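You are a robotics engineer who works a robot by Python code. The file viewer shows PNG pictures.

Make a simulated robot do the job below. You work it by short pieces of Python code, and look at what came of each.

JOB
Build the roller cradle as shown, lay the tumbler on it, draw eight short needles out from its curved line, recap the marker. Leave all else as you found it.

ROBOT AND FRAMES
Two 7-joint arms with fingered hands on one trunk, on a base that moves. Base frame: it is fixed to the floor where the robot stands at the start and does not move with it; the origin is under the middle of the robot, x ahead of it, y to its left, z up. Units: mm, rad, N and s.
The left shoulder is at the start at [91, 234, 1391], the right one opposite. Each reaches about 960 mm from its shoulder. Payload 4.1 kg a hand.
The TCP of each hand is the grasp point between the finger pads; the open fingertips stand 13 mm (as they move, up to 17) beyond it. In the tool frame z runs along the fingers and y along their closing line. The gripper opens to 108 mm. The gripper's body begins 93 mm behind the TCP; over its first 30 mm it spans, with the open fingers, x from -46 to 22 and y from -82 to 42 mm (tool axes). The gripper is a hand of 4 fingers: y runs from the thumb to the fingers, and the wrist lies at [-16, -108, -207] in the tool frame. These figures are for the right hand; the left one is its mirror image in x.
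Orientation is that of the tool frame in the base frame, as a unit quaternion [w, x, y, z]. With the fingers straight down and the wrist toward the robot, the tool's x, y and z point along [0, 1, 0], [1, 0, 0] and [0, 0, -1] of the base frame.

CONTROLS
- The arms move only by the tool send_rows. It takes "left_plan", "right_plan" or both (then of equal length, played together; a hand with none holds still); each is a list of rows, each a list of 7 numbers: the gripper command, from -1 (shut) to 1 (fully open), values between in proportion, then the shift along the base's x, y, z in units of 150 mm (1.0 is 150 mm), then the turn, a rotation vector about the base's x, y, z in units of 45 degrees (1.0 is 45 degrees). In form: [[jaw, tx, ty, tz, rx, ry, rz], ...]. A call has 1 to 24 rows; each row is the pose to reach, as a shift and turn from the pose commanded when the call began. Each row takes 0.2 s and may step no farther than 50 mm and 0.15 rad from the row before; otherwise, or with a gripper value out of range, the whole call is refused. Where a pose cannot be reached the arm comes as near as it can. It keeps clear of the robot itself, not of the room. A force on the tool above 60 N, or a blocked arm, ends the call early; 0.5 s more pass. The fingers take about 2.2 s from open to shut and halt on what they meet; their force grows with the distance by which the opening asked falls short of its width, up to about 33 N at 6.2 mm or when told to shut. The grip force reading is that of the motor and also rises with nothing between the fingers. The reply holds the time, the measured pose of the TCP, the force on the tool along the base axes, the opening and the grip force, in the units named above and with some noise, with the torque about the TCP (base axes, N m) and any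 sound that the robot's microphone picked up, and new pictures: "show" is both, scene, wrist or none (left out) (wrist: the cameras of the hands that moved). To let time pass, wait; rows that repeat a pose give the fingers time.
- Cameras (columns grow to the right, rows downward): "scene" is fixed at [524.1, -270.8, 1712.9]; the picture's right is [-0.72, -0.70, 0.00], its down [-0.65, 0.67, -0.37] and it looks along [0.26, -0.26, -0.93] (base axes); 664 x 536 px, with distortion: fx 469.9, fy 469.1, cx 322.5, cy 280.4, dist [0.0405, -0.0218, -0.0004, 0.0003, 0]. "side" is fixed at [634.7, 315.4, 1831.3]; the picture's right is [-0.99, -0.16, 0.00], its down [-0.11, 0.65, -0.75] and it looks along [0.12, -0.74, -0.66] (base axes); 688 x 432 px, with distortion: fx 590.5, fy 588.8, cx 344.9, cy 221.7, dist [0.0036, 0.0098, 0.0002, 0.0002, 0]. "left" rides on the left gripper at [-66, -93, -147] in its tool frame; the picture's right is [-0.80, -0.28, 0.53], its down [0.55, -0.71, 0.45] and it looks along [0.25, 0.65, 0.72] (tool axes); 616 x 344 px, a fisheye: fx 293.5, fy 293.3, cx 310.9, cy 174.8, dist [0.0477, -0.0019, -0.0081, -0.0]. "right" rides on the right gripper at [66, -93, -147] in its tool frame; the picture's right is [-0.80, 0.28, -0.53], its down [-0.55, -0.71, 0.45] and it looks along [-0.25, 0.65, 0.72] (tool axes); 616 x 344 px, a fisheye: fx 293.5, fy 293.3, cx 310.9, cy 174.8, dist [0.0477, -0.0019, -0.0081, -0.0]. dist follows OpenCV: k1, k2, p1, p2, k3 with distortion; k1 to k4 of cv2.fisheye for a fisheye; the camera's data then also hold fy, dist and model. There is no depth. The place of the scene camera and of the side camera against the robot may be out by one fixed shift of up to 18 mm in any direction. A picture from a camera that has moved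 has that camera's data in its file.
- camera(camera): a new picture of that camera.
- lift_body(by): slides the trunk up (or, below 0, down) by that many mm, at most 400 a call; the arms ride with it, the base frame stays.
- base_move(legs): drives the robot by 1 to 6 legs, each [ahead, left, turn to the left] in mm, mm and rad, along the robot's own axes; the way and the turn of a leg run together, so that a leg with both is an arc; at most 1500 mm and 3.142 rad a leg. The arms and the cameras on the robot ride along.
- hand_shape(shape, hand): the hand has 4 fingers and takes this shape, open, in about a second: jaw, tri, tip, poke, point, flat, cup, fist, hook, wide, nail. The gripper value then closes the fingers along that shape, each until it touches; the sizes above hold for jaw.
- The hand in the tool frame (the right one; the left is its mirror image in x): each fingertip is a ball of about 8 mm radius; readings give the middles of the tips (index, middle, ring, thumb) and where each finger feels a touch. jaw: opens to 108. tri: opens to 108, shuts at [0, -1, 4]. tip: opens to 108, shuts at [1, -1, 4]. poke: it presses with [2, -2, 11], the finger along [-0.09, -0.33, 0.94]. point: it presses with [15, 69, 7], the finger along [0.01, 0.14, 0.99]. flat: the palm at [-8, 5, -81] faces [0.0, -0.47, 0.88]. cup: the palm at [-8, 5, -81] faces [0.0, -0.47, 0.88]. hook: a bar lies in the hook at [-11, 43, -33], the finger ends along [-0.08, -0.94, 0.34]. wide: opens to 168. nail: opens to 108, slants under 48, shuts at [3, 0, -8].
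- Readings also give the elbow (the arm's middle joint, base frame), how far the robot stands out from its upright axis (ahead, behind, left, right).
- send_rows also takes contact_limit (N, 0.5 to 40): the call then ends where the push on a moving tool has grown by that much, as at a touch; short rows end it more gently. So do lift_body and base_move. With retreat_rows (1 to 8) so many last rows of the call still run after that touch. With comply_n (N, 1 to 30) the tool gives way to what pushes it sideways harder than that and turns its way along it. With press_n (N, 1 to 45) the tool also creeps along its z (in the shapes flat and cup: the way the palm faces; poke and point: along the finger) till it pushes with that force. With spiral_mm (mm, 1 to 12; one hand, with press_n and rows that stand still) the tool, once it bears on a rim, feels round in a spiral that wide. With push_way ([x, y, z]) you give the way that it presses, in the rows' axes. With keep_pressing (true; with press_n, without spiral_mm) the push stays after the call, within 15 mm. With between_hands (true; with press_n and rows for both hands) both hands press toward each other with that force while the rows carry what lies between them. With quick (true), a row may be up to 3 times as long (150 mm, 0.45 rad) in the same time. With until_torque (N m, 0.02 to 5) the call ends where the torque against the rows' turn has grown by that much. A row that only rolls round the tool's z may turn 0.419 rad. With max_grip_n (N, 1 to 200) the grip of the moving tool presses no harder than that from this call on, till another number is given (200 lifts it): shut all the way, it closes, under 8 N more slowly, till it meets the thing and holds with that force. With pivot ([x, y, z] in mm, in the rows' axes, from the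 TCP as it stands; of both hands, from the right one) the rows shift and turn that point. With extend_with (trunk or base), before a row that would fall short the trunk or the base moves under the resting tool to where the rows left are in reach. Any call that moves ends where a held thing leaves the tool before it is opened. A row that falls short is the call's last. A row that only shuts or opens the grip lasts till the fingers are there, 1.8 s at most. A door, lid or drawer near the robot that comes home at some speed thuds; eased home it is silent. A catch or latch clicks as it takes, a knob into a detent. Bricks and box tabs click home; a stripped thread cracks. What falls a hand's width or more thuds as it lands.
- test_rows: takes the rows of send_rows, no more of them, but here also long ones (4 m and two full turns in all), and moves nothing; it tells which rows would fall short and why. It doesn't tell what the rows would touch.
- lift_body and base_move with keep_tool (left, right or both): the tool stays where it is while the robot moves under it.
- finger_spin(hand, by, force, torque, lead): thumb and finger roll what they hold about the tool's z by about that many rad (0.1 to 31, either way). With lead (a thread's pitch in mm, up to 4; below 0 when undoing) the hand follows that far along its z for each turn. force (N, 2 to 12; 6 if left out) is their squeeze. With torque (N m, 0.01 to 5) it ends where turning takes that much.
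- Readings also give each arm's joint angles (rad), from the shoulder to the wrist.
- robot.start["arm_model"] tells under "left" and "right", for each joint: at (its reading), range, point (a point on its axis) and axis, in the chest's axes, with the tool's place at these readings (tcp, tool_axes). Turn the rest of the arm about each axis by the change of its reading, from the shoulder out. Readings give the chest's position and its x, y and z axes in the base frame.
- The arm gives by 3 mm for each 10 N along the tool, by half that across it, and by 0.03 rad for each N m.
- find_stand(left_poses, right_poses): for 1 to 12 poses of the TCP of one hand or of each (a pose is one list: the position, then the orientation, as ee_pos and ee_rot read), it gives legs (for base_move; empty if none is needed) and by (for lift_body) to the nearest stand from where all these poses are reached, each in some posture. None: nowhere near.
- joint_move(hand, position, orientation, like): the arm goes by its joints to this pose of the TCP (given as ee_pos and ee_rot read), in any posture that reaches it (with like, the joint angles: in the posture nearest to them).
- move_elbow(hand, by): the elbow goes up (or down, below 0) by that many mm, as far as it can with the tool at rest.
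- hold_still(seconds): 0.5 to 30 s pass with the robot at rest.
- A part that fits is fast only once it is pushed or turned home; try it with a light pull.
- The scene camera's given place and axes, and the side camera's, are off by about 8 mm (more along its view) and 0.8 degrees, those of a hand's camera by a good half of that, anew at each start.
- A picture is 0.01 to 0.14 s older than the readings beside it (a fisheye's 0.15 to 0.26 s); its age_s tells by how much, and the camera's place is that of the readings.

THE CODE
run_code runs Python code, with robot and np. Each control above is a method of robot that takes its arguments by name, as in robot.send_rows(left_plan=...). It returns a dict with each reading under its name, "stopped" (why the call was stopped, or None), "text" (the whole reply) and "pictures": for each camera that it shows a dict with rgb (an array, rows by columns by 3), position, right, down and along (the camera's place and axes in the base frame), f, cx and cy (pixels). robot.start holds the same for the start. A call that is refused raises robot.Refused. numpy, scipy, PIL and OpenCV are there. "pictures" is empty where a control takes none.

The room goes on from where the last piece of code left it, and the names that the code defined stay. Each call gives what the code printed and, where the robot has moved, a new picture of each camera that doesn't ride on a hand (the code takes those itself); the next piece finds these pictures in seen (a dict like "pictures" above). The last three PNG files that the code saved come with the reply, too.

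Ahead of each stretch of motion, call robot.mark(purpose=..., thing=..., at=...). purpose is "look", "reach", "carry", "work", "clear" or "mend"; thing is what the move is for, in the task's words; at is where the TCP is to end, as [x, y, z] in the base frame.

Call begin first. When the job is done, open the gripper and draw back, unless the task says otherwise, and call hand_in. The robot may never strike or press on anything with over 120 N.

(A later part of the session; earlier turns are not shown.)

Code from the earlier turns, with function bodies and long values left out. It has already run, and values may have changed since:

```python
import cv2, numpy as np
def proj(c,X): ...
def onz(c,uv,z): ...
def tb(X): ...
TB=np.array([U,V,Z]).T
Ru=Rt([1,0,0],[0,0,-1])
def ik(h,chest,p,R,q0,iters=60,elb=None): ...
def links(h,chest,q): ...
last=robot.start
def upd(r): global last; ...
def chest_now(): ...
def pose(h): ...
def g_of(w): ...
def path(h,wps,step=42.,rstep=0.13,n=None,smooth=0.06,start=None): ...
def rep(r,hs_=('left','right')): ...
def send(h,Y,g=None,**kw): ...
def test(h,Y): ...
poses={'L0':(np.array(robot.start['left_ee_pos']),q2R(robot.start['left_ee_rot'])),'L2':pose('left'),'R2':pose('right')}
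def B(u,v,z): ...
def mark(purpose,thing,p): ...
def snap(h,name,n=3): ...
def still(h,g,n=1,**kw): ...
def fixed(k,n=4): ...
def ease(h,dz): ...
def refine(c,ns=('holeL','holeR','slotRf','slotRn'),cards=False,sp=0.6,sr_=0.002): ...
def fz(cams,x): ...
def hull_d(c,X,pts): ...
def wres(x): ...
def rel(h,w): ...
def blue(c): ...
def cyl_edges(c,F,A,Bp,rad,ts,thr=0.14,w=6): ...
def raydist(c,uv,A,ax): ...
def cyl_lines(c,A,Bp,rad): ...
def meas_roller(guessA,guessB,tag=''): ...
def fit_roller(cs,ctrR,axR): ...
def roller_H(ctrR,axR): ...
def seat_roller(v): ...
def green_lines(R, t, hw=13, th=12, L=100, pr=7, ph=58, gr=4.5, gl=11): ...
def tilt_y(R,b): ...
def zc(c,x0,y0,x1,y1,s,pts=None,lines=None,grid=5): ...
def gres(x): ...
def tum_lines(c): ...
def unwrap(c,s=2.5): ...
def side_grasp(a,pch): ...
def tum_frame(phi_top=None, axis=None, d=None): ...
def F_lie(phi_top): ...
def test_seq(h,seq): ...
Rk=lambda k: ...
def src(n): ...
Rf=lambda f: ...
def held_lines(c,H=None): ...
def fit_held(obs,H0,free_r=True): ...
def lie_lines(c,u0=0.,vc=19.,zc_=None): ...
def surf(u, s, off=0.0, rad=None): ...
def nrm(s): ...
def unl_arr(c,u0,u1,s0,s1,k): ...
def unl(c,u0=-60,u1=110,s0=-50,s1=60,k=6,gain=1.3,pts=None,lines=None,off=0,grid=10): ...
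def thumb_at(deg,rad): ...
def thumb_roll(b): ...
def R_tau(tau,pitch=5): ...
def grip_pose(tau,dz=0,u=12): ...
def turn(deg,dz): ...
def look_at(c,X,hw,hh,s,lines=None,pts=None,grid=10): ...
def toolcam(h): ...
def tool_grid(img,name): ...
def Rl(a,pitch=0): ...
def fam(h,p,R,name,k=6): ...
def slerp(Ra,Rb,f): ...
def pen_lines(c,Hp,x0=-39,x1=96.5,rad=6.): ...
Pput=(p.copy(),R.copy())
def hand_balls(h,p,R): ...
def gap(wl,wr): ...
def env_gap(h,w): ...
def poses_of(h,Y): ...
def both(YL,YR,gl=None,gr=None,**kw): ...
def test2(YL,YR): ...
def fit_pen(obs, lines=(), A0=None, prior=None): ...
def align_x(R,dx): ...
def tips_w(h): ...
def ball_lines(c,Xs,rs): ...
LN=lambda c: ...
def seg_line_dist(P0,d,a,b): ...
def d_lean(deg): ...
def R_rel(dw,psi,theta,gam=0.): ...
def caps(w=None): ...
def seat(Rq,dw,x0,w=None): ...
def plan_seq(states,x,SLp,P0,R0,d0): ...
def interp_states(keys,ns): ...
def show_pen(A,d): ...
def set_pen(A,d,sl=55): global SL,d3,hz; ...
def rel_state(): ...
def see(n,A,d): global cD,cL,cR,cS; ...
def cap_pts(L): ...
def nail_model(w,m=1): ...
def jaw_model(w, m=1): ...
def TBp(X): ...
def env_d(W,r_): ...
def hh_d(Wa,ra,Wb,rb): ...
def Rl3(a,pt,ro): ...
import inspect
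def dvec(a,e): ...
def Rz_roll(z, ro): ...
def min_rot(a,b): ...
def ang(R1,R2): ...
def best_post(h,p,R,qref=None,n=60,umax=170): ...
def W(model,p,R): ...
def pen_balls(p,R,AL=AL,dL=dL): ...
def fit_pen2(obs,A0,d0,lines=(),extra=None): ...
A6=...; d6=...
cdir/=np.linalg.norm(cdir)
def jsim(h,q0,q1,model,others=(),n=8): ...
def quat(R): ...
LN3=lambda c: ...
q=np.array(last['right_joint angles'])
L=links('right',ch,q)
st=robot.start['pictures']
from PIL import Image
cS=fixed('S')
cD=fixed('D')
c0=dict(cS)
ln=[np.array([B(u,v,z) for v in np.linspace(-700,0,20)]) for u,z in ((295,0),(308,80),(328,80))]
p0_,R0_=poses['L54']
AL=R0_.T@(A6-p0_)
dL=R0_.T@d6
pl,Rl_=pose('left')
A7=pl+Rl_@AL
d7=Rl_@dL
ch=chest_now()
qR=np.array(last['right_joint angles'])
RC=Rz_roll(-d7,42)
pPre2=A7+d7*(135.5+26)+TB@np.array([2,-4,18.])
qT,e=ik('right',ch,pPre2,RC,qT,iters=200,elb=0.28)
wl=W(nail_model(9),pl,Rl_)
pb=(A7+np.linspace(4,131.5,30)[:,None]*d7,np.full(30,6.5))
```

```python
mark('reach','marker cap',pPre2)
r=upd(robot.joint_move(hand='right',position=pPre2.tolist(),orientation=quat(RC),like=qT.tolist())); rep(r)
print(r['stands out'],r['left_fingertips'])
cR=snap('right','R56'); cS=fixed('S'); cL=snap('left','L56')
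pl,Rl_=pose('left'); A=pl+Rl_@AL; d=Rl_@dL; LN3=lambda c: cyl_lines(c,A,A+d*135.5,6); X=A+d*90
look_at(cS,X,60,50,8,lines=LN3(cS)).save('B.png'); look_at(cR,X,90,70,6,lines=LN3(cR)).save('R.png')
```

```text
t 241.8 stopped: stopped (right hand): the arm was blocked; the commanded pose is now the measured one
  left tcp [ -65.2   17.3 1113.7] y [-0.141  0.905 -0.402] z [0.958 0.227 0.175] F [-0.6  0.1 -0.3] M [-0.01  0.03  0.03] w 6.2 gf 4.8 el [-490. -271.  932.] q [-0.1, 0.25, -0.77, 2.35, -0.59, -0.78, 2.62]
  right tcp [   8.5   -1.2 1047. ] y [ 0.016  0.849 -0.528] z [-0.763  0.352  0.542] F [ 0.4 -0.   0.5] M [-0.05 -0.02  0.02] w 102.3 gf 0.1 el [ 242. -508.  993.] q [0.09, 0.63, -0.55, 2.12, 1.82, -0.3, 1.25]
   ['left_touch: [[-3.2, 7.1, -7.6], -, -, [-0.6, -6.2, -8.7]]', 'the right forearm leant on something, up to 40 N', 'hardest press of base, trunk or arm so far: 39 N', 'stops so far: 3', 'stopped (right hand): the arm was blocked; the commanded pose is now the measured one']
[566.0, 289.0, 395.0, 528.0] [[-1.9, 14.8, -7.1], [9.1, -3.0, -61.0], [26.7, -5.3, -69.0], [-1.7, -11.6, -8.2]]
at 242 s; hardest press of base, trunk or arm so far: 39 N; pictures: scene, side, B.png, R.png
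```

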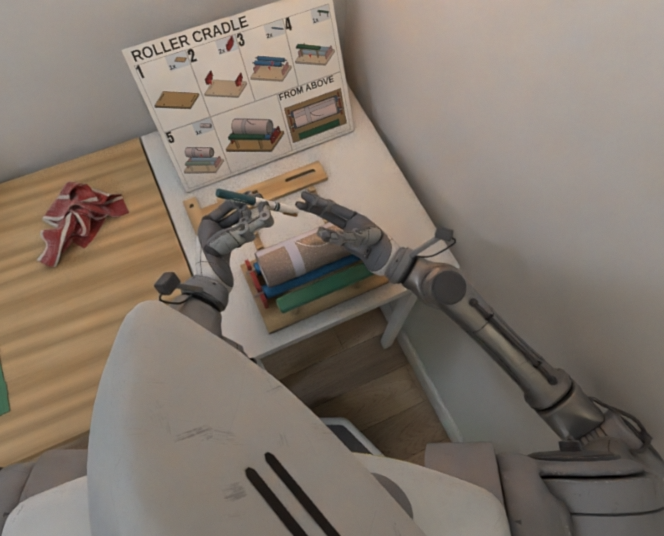

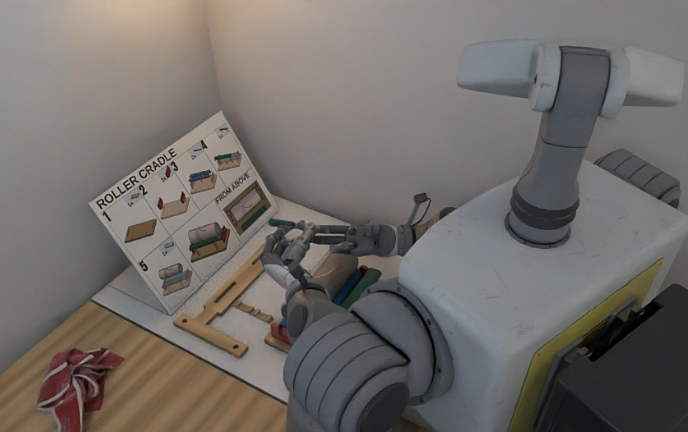

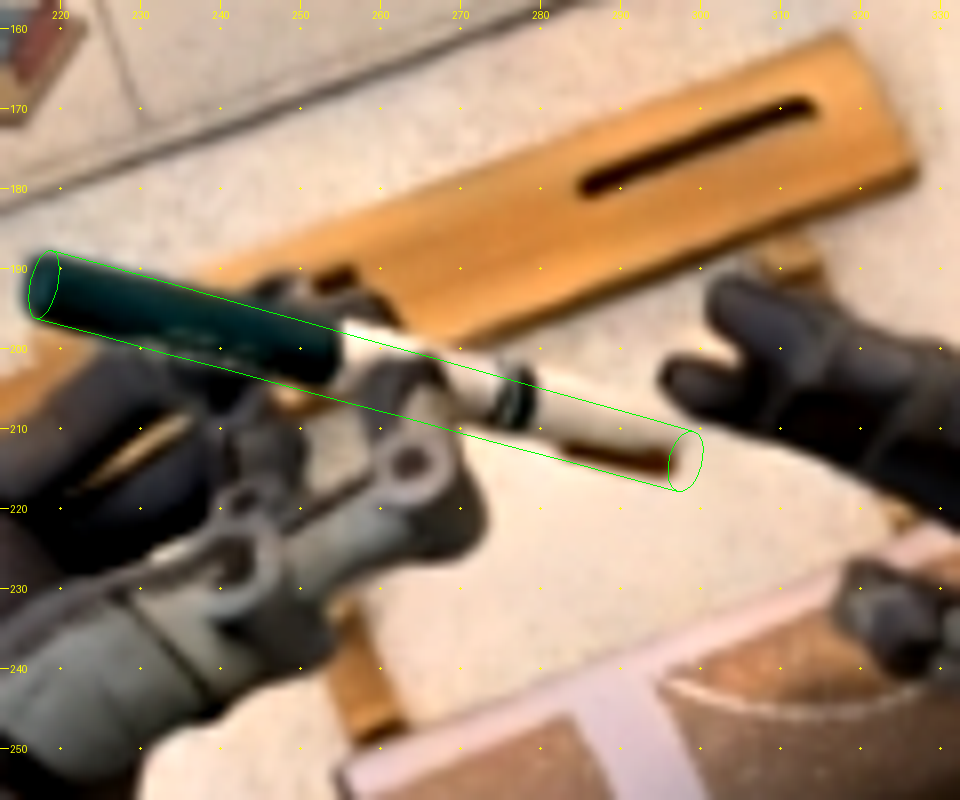

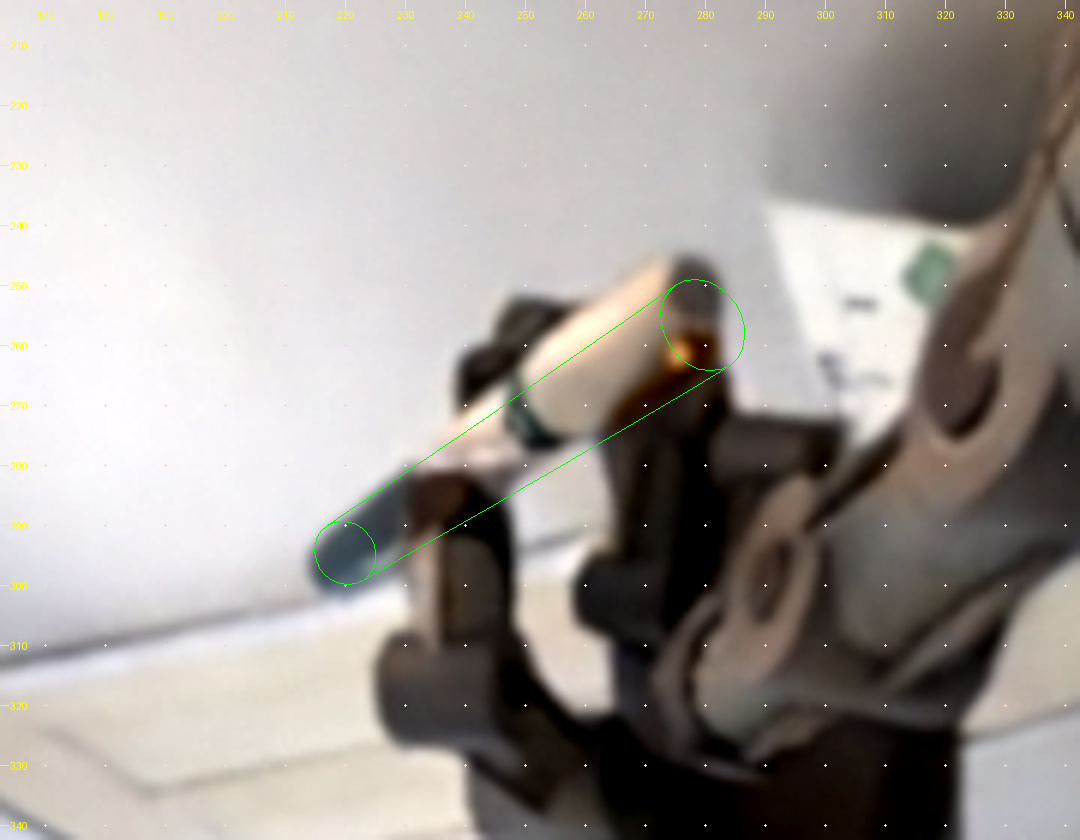

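```python
print(last['robot x, y, heading'],last['chest position'])
mark('mend','right elbow off the wall',pose('right')[0])
r=upd(robot.move_elbow(hand='right',by=-50)); rep(r); print(r['stands out'],r['robot x, y, heading'],r['chest position'])
print(robot.find_stand(left_poses=[list(map(float,Pput))+quat(Ru)])['text'][:400])
ch=chest_now(); print(tb(ch[0]))
```

```text
[472.0, -156.5, -0.77] [473.3, -153.5, 1306.9]
t 242.8 stopped: None
  left tcp [ -62.8   18.9 1113.6] y [-0.14   0.905 -0.402] z [0.959 0.225 0.173] F [ 1.1  0.1 -0.5] M [-0.02  0.02 -0.03] w 6.2 gf 4.8 el [-489. -276.  935.] q [-0.11, 0.25, -0.77, 2.35, -0.59, -0.78, 2.62]
  right tcp [  13.5   -0.4 1046.9] y [ 0.019  0.849 -0.528] z [-0.762  0.354  0.542] F [-0.7  0.8  0.5] M [0.   0.02 0.  ] w 102.3 gf 0.1 el [ 134. -514.  939.] q [-0.05, 0.32, -0.29, 2.12, 1.57, -0.67, 1.33]
   ['left_touch: [[-2.9, 6.6, -7.2], -, -, [-1.3, -6.3, -7.9]]', 'the right forearm leant on something, up to 19 N', 'hardest press of base, trunk or arm so far: 39 N', 'stops so far: 3']
[569.0, 289.0, 393.0, 421.0] [471.8, -156.9, -0.77] [473.2, -158.8, 1307.6]
Traceback (most recent call last):
  File "code175", line 4, in <module>
    print(robot.find_stand(left_poses=[list(map(float,Pput))+quat(Ru)])['text'][:400])
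                                       ~~~~^^^^^^^^^^^^^^^^^
TypeError: only length-1 arrays can be converted to Python scalars
at 243 s; hardest press of base, trunk or arm so far: 39 N; pictures: scene, side
```

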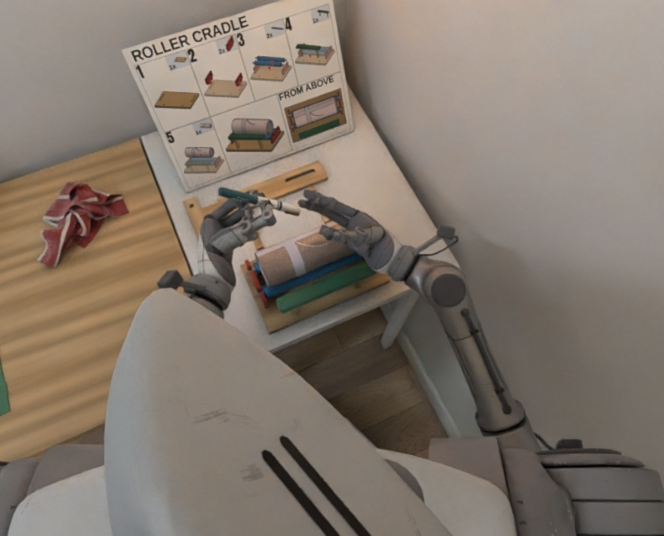

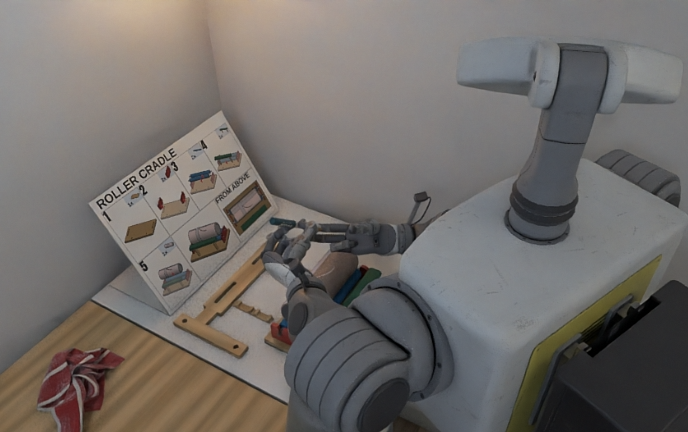

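```python
pl,Rl_=pose('left'); A=pl+Rl_@AL; d=Rl_@dL
RC=Rz_roll(-d,42); pG=A+d*121.5
pb=(A+np.linspace(4,131.5,30)[:,None]*d,np.full(30,6.5)); wl=W(nail_model(9),pl,Rl_)
YR=path('right',[(A+d*150,slerp(pose('right')[1],RC,0.75)),(pG,RC)],step=16,rstep=0.08)
ws=np.linspace(90,40,len(YR))
for (p,R),w in zip(poses_of('right',YR),ws):
    wr=W(jaw_model(w),p,R); print(tb(p).round(),round(w),'pen',round(hh_d(*wr,*pb)),'left',round(hh_d(*wr,*wl)),np.round(env_d(*wr)))
ok=test('right',YR)
if ok:
    mark('reach','marker cap',pG)
    r=send('right',YR,[g_of(w) for w in ws]); print(r['stands out'],r['right_fingertips'],r['left_touch'],r['left_width'])
    cR=snap('right','R57'); cS=fixed('S'); cL=snap('left','L57')
    pl,Rl_=pose('left'); A=pl+Rl_@AL; d=Rl_@dL; LN3=lambda c: cyl_lines(c,A,A+d*135.5,6); X=A+d*100
    look_at(cS,X,60,50,8,lines=LN3(cS)).save('B.png'); look_at(cR,X,80,60,7,lines=LN3(cR)).save('R.png'); zc(cL,190,110,380,320,5,lines=LN3(cL),grid=10).save('L.png')
```

```text
[   9.   -0. 1050.] 90 pen 42 left 79 [ 42.  61. 134.  95.]
[   0.   -1. 1057.] 80 pen 36 left 70 [ 46.  66. 136.  98.]
[  -9.   -1. 1065.] 70 pen 30 left 59 [ 51.  70. 139. 103.]
[ -18.    2. 1072.] 60 pen 23 left 46 [ 56.  75. 143. 109.]
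[ -27.    5. 1079.] 50 pen 18 left 34 [ 61.  79. 148. 117.]
[ -31.    6. 1082.] 40 pen 13 left 29 [ 63.  80. 150. 120.]
test: every row is in reach
t 244.4 stopped: None
  right tcp [ -30.5    7.6 1080.6] y [-0.158  0.835 -0.528] z [-0.754  0.243  0.61 ] F [ 0.7 -0.4  0.8] M [0.02 0.02 0.01] w 44.9 gf 0.1 el [ 138. -479.  940.] q [0.03, 0.3, -0.35, 2.13, 1.61, -0.71, 1.44]
   ['left_touch: [[-3.5, 6.8, -6.4], -, -, [-1.4, -5.9, -7.6]]', "right joints allow a turn about the tool's z of: [2.443, -0.873]", 'hardest press of base, trunk or arm so far: 39 N', 'stops so far: 3']
[546.0, 289.0, 393.0, 414.0] [[8.6, 27.3, 5.3], [-8.8, 30.2, 4.6], [-27.1, -7.9, -59.1], [-2.8, -31.4, 2.5]] [[-3.5, 6.8, -6.4], None, None, [-1.4, -5.9, -7.6]] 6.6
at 244 s; hardest press of base, trunk or arm so far: 39 N; pictures: scene, side, B.png, R.png, L.png
```

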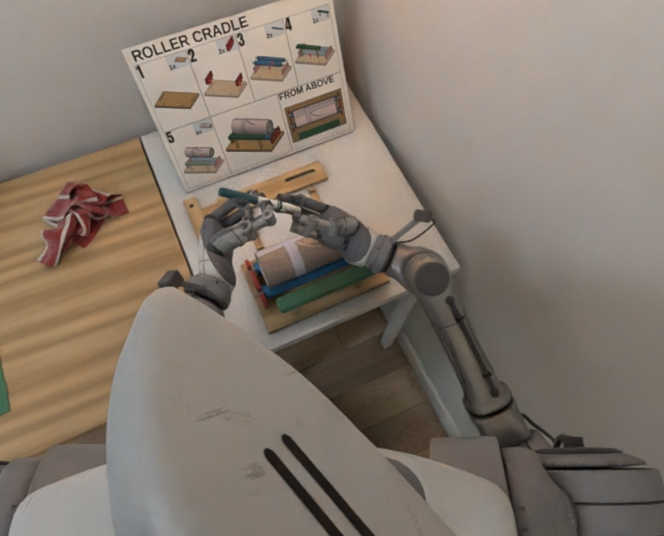

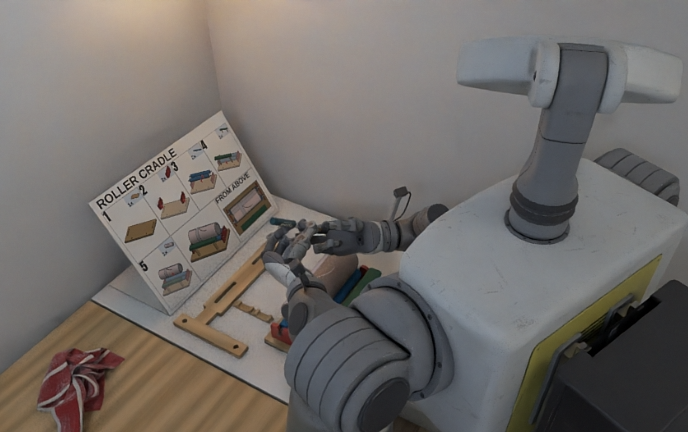

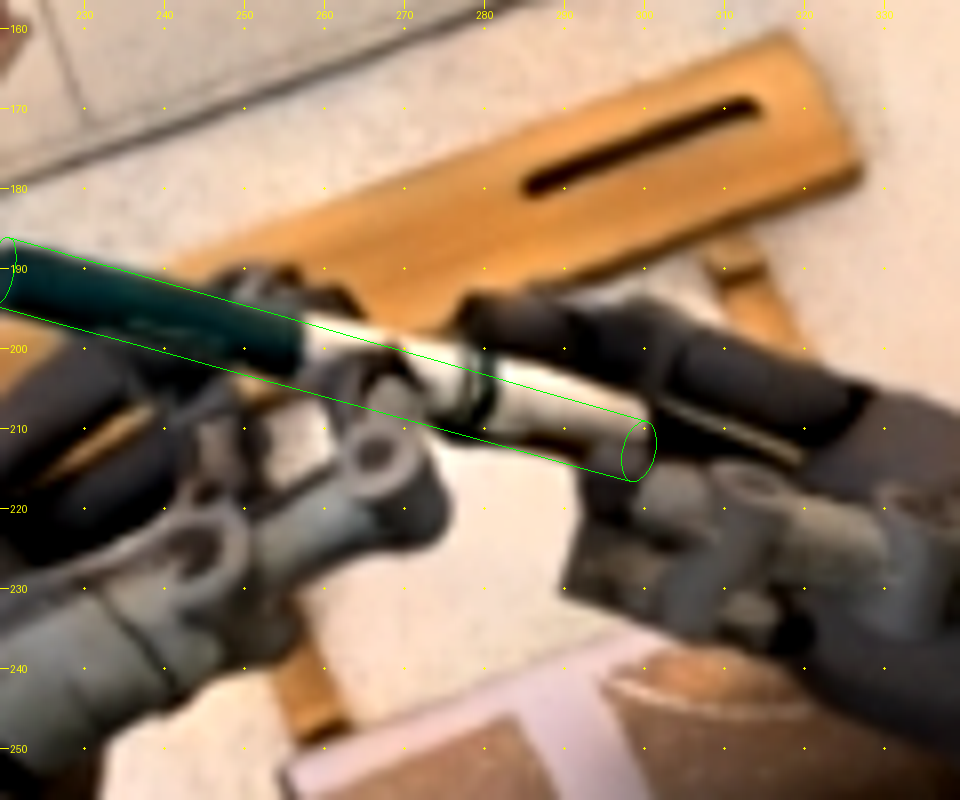

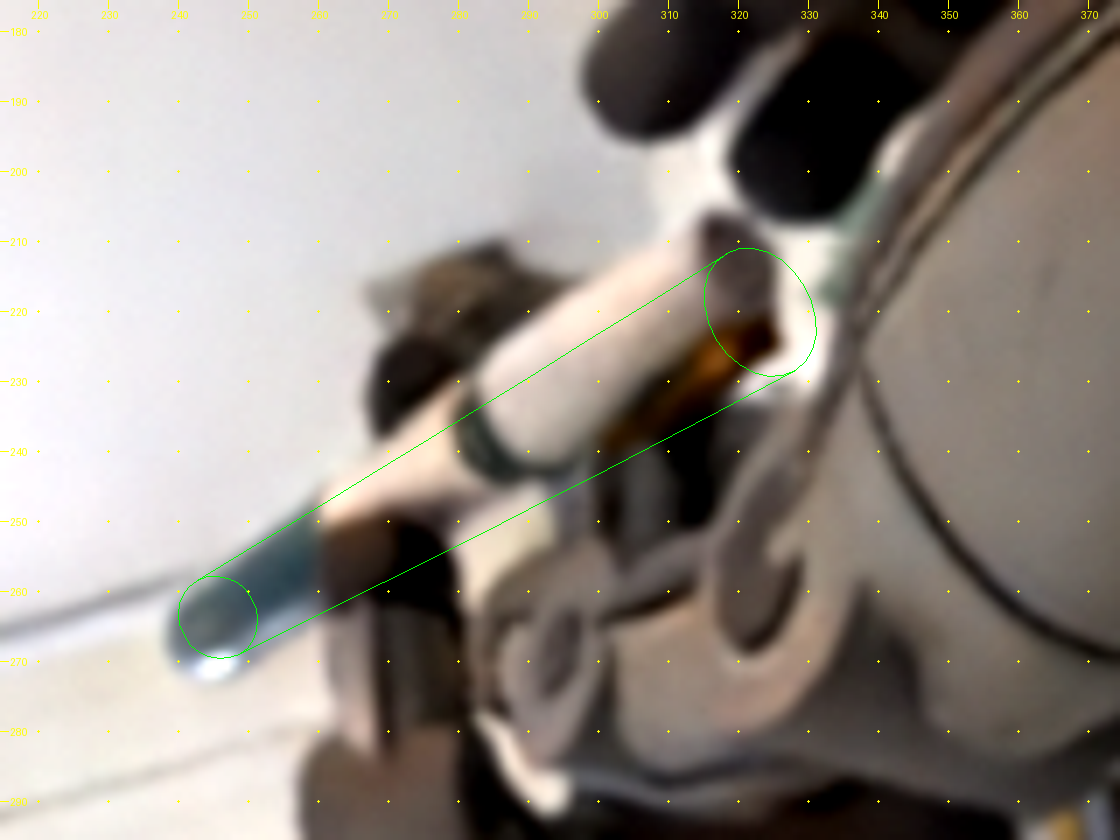

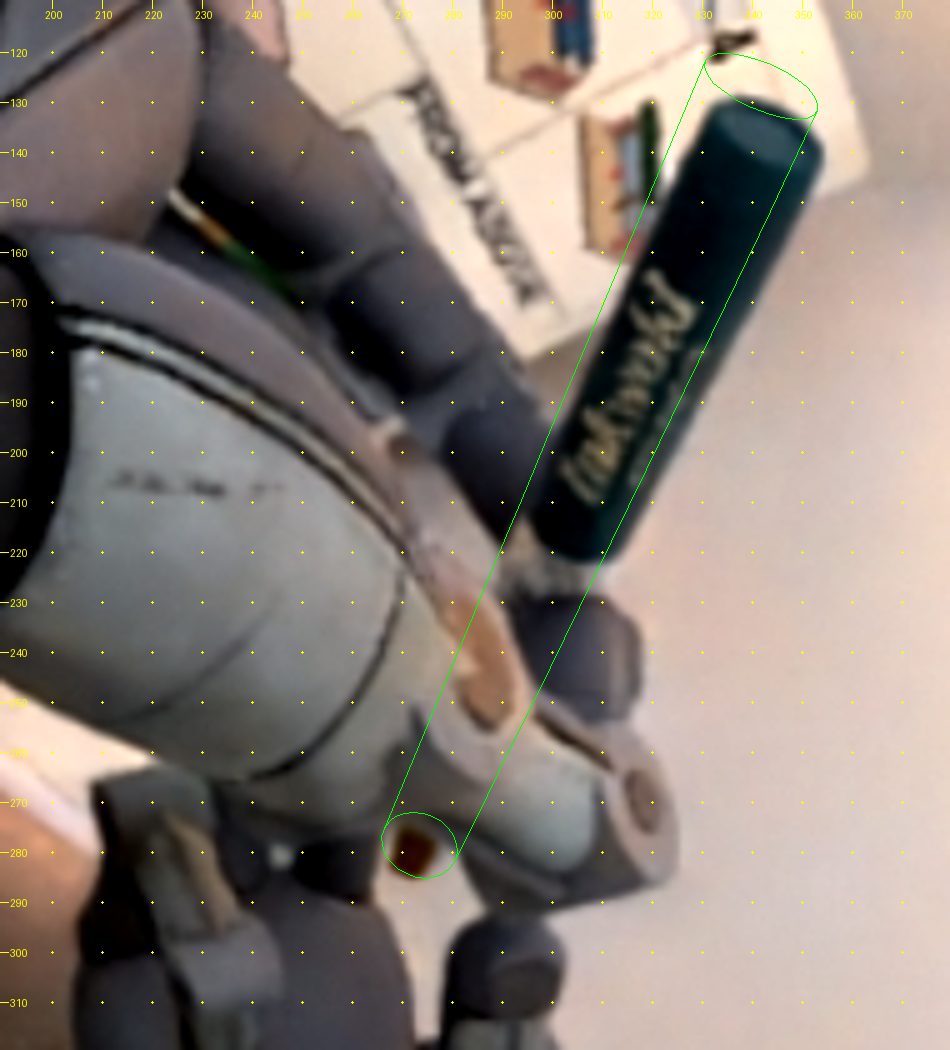

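```python
TW=tips_w('right'); print('R cam tips',proj(cR,TW).round(1)); print('S tips',proj(cS,TW).round(1)); print('L cam tips',proj(cL,TW).round(1))
print('S left tips',proj(cS,tips_w('left')).round(1)); print('R cam left tips',proj(cR,tips_w('left')).round(1))
p,R=pose('left'); T0=p+R@np.array([-2.2,0.6,-7.3])
A8,d8=fit_pen2([(cS,(218.5,190.5),0,1.0),(cS,(298.3,211.5),135.5,0.7),(cS,(279.3,205.7),98.5,0.7),(cR,(319.8,213.5),135.5,1),(cR,(288,237),98.5,1.2),(cR,(244.5,266.5),0,2),(cL,(342,134.5),0,4)],A,d,
   lines=[(cL,(304,214),2),(cL,(272,280),2.5)],extra=lambda A,d:np.cross(T0-A,d)/1.5)
show_pen(A8,d8)
LN3=lambda c: cyl_lines(c,A8,A8+d8*135.5,6)+sum([ball_lines(c,t,8) for t in TW[[0,1,3]]],[])
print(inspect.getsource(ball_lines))
look_at(cS,X,40,30,12,lines=LN3(cS)).save('B.png'); zc(cR,230,160,370,290,7,lines=LN3(cR),grid=10).save('R.png'); zc(cL,200,240,340,344,7,lines=LN3(cL),grid=10).save('L.png')
```

```text
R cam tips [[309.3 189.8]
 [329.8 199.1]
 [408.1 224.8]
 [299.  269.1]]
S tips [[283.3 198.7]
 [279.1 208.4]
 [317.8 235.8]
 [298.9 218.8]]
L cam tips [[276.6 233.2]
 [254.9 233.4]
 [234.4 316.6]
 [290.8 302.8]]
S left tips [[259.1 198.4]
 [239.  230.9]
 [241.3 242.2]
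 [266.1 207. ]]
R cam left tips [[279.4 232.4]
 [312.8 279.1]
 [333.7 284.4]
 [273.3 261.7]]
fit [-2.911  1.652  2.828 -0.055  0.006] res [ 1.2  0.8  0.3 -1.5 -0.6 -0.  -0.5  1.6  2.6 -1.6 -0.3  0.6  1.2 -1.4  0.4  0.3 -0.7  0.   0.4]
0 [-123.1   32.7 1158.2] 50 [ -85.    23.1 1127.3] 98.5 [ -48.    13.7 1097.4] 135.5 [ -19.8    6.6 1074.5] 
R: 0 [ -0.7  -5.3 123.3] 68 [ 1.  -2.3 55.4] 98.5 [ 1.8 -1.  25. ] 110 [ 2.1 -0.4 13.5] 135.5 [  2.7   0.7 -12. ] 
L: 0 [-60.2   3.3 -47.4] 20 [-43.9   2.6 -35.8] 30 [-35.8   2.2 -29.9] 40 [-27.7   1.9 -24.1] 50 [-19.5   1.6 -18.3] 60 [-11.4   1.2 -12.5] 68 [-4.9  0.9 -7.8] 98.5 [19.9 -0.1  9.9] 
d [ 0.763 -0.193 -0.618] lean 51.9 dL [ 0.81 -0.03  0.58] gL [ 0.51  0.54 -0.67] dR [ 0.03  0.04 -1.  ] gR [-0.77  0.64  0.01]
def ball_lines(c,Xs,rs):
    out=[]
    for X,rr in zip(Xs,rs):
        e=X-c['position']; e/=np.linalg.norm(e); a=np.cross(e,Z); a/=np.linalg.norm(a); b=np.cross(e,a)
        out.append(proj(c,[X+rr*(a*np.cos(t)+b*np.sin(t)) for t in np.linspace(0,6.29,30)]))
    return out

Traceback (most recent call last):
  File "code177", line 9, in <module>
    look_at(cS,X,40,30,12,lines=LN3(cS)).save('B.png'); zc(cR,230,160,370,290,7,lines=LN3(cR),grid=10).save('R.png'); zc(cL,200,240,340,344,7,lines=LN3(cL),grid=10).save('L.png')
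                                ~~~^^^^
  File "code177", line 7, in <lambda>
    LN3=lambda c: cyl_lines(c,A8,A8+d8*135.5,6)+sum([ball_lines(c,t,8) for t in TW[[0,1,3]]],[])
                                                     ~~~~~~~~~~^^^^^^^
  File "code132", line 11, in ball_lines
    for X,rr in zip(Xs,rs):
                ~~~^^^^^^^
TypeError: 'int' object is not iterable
at 244 s; hardest press of base, trunk or arm so far: 39 N; pictures: none, as the robot has not moved
```

```python
p,R=pose('right'); dp=R@np.array([1.5,-1.8,0.5])
Y=np.array([np.r_[dp*0.6,0,0,0],np.r_[dp,0,0,0],np.r_[dp,0,0,0],np.r_[dp,0,0,0]])
mark('reach','marker cap',p+dp)
r=send('right',Y,[g_of(32),g_of(24),g_of(20),-1],max_grip_n=6)
print(r['right_fingertips'],r['right_touch'],r['left_touch'],r['left_width'])
cR=snap('right','R58'); cS=fixed('S'); cL=snap('left','L58')
LN3=lambda c: cyl_lines(c,A8,A8+d8*135.5,6)
look_at(cS,X,60,50,8,lines=LN3(cS)).save('B.png'); zc(cR,230,160,370,290,7,lines=LN3(cR),grid=10).save('R.png'); zc(cL,190,110,380,320,5,lines=LN3(cL),grid=10).save('L.png')
```

```text
t 247.5 stopped: None
  right tcp [ -29.4    5.1 1082.7] y [-0.156  0.834 -0.529] z [-0.753  0.246  0.611] F [-0.4  0.  -0.4] M [-0.02 -0.02 -0.01] w 5.5 gf 4.3 el [ 136. -484.  940.] q [0.03, 0.3, -0.35, 2.14, 1.6, -0.71, 1.45]
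   ['left_mean force: [0.02, 0.18, -0.01]', 'left_touch: [[-3.4, 7.3, -6.0], -, -, [-1.4, -5.8, -8.0]]', 'right_mean force: [0.21, -0.06, 0.08]', 'right_touch: [[4.9, 6.0, 4.3], [-5.0, 5.0, 4.6], -, [-2.2, -5.7, 3.1]]', "right joints allow a turn about the tool's z of: [2.443, -0.873]", 'hardest press of base, trunk or arm so far: 39 N', 'stops so far: 3']
[[10.7, 10.4, 4.0], [-8.7, 9.0, 4.6], [-26.9, -8.1, -64.3], [-0.1, -12.9, 3.9]] [[4.9, 6.0, 4.3], [-5.0, 5.0, 4.6], None, [-2.2, -5.7, 3.1]] [[-3.4, 7.3, -6.0], None, None, [-1.4, -5.8, -8.0]] 7.0
at 247 s; hardest press of base, trunk or arm so far: 39 N; pictures: scene, side, B.png, R.png, L.png
```

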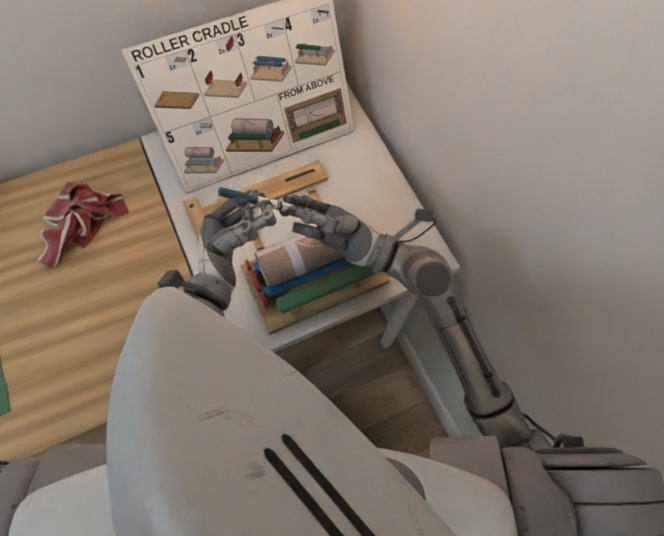

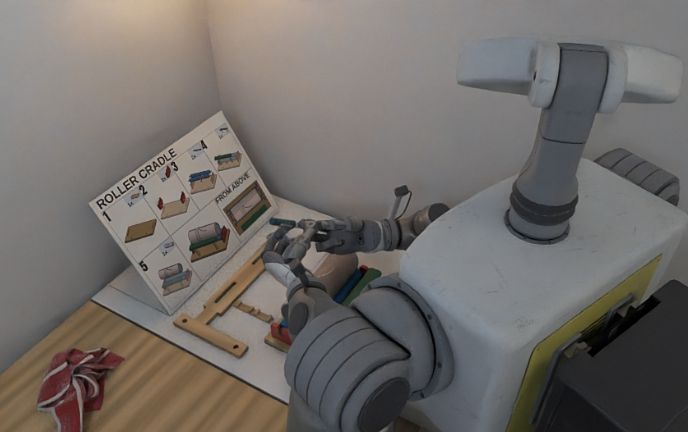

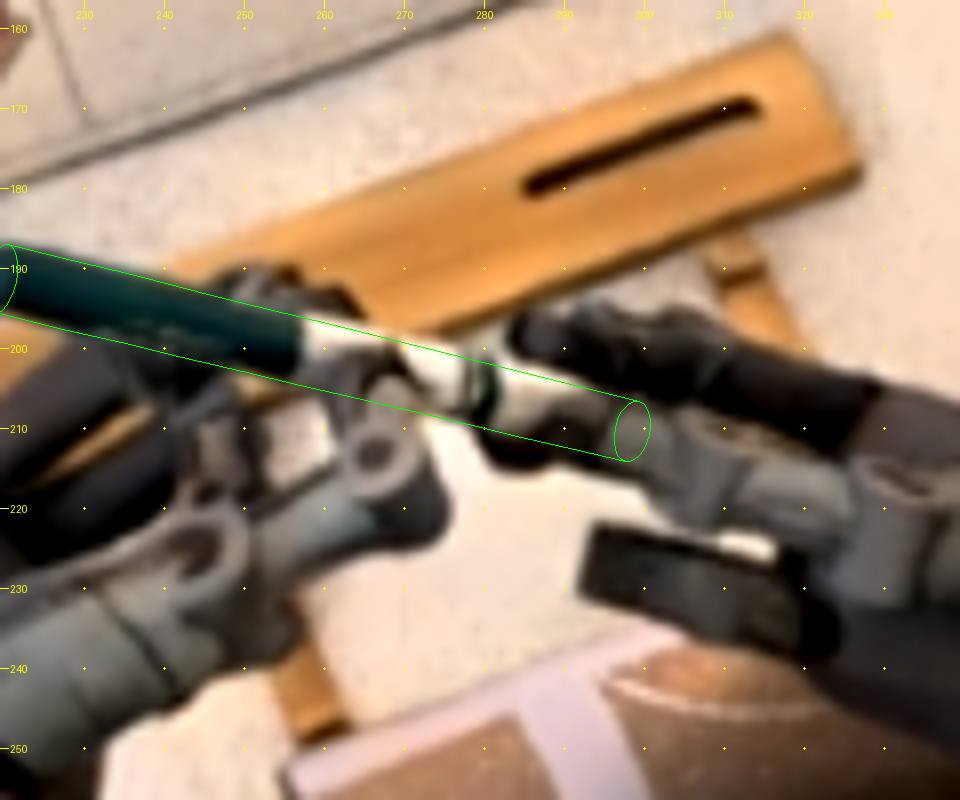

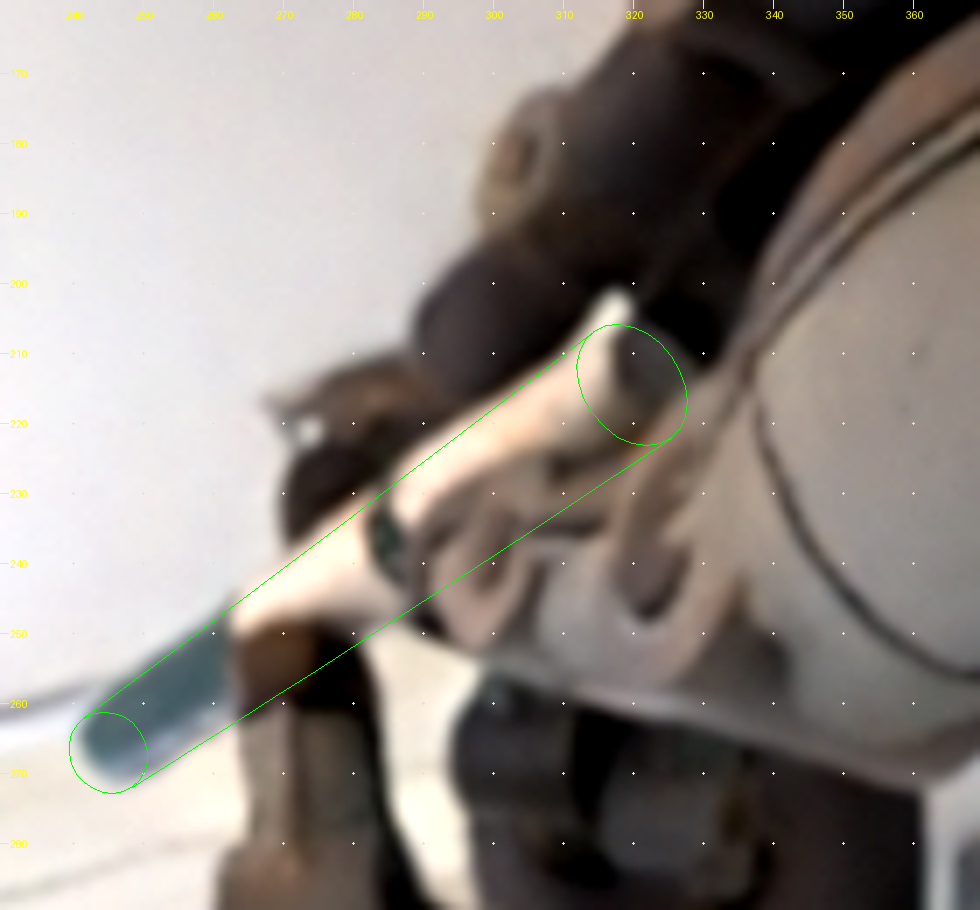

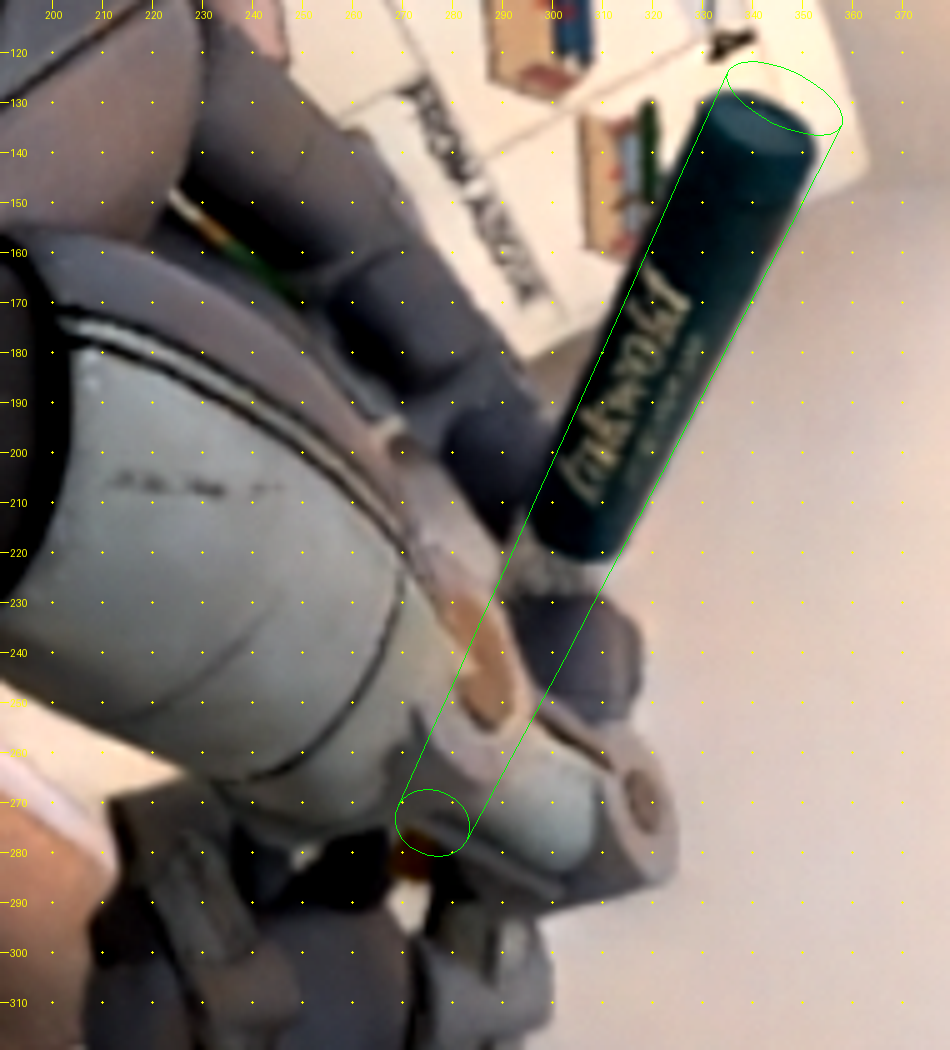

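```python
import time
def peek(h):
    r=robot.camera(camera=h)
    if h+'_fingertips' in r: print(r.get('t'),h,'w',r[h+'_width'],'gf',r[h+'_gripper_force'],r[h+'_fingertips'],r.get(h+'_touch'))
    else: print(list(r.keys()))
    return r
r=peek('right'); time.sleep(2); r=peek('right')
r=robot.test_rows(right_plan=[[-1,0,0,0,0,0,0]]); print(r['text'])
```

```text
['stopped', 'text', 'taken', 'pictures']
['stopped', 'text', 'taken', 'pictures']
every row is in reach
right fingertips at the last pose, as now bent (base frame): [[836.0, -503.0, 1087.0], [832.0, -489.0, 1075.0], [780.0, -514.0, 1032.0], [816.0, -493.0, 1091.0]]
at 247 s; hardest press of base, trunk or arm so far: 39 N; pictures: scene, side
```

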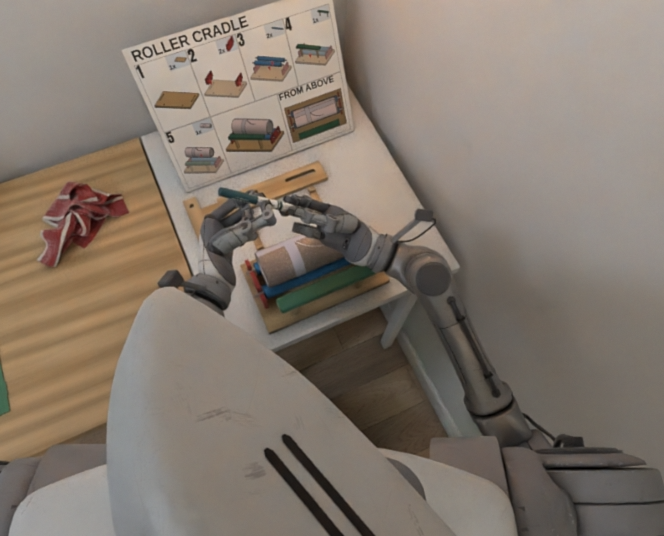

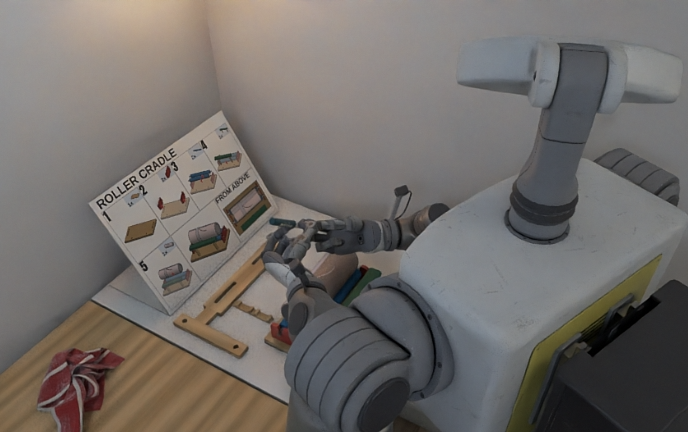

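```python
def gr(r,h): print(r['t'],h,'w',r[h+'_width'],'gf',r[h+'_gripper_force'],r[h+'_fingertips'],r.get(h+'_touch'))
r=still('right',-1,3,max_grip_n=10); gr(r,'right')
r=upd(robot.hold_still(seconds=2.0)); gr(r,'right'); gr(r,'left')
cR=snap('right','R59'); zc(cR,230,160,370,290,7,lines=LN3(cR),grid=10).save('R.png')
```

```text
t 248.6 stopped: None
  right tcp [ -29.5    5.1 1082.7] y [-0.156  0.834 -0.529] z [-0.753  0.246  0.611] F [-0.3 -0.2  0.4] M [-0.   -0.02  0.01] w 5.4 gf 10.5 el [ 136. -484.  940.] q [0.03, 0.3, -0.35, 2.14, 1.6, -0.71, 1.45]
   ['left_mean force: [-0.22, -0.25, 0.41]', 'left_touch: [[-4.0, 7.3, -7.2], -, -, [-0.3, -6.2, -7.9]]', 'right_mean force: [0.19, 0.38, 0.08]', 'right_touch: [[4.4, 6.4, 3.4], [-6.4, 5.6, 5.4], -, [-1.3, -4.8, 2.5]]', "right joints allow a turn about the tool's z of: [2.443, -0.873]", 'hardest press of base, trunk or arm so far: 39 N', 'stops so far: 3']
248.6 right w 5.4 gf 10.5 [[9.8, 9.0, 4.7], [-9.8, 9.6, 4.2], [-26.8, -4.9, -70.8], [0.8, -11.9, 1.9]] [[4.4, 6.4, 3.4], [-6.4, 5.6, 5.4], None, [-1.3, -4.8, 2.5]]
250.6 right w 5.8 gf 10.3 [[10.3, 8.5, 3.8], [-9.8, 9.6, 4.2], [-26.8, -4.9, -70.8], [0.8, -11.9, 1.9]] [[5.4, 6.7, 4.0], [-5.4, 5.2, 5.8], None, [0.1, -4.9, 3.3]]
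250.6 left w 6.7 gf 5.0 [[-3.1, 13.4, -6.7], [9.1, -3.0, -61.0], [26.7, -5.3, -69.0], [-1.7, -11.6, -8.2]] [[-2.5, 7.2, -6.9], None, None, [-0.3, -6.6, -7.8]]
at 251 s; hardest press of base, trunk or arm so far: 39 N; pictures: scene, side, R.png
```

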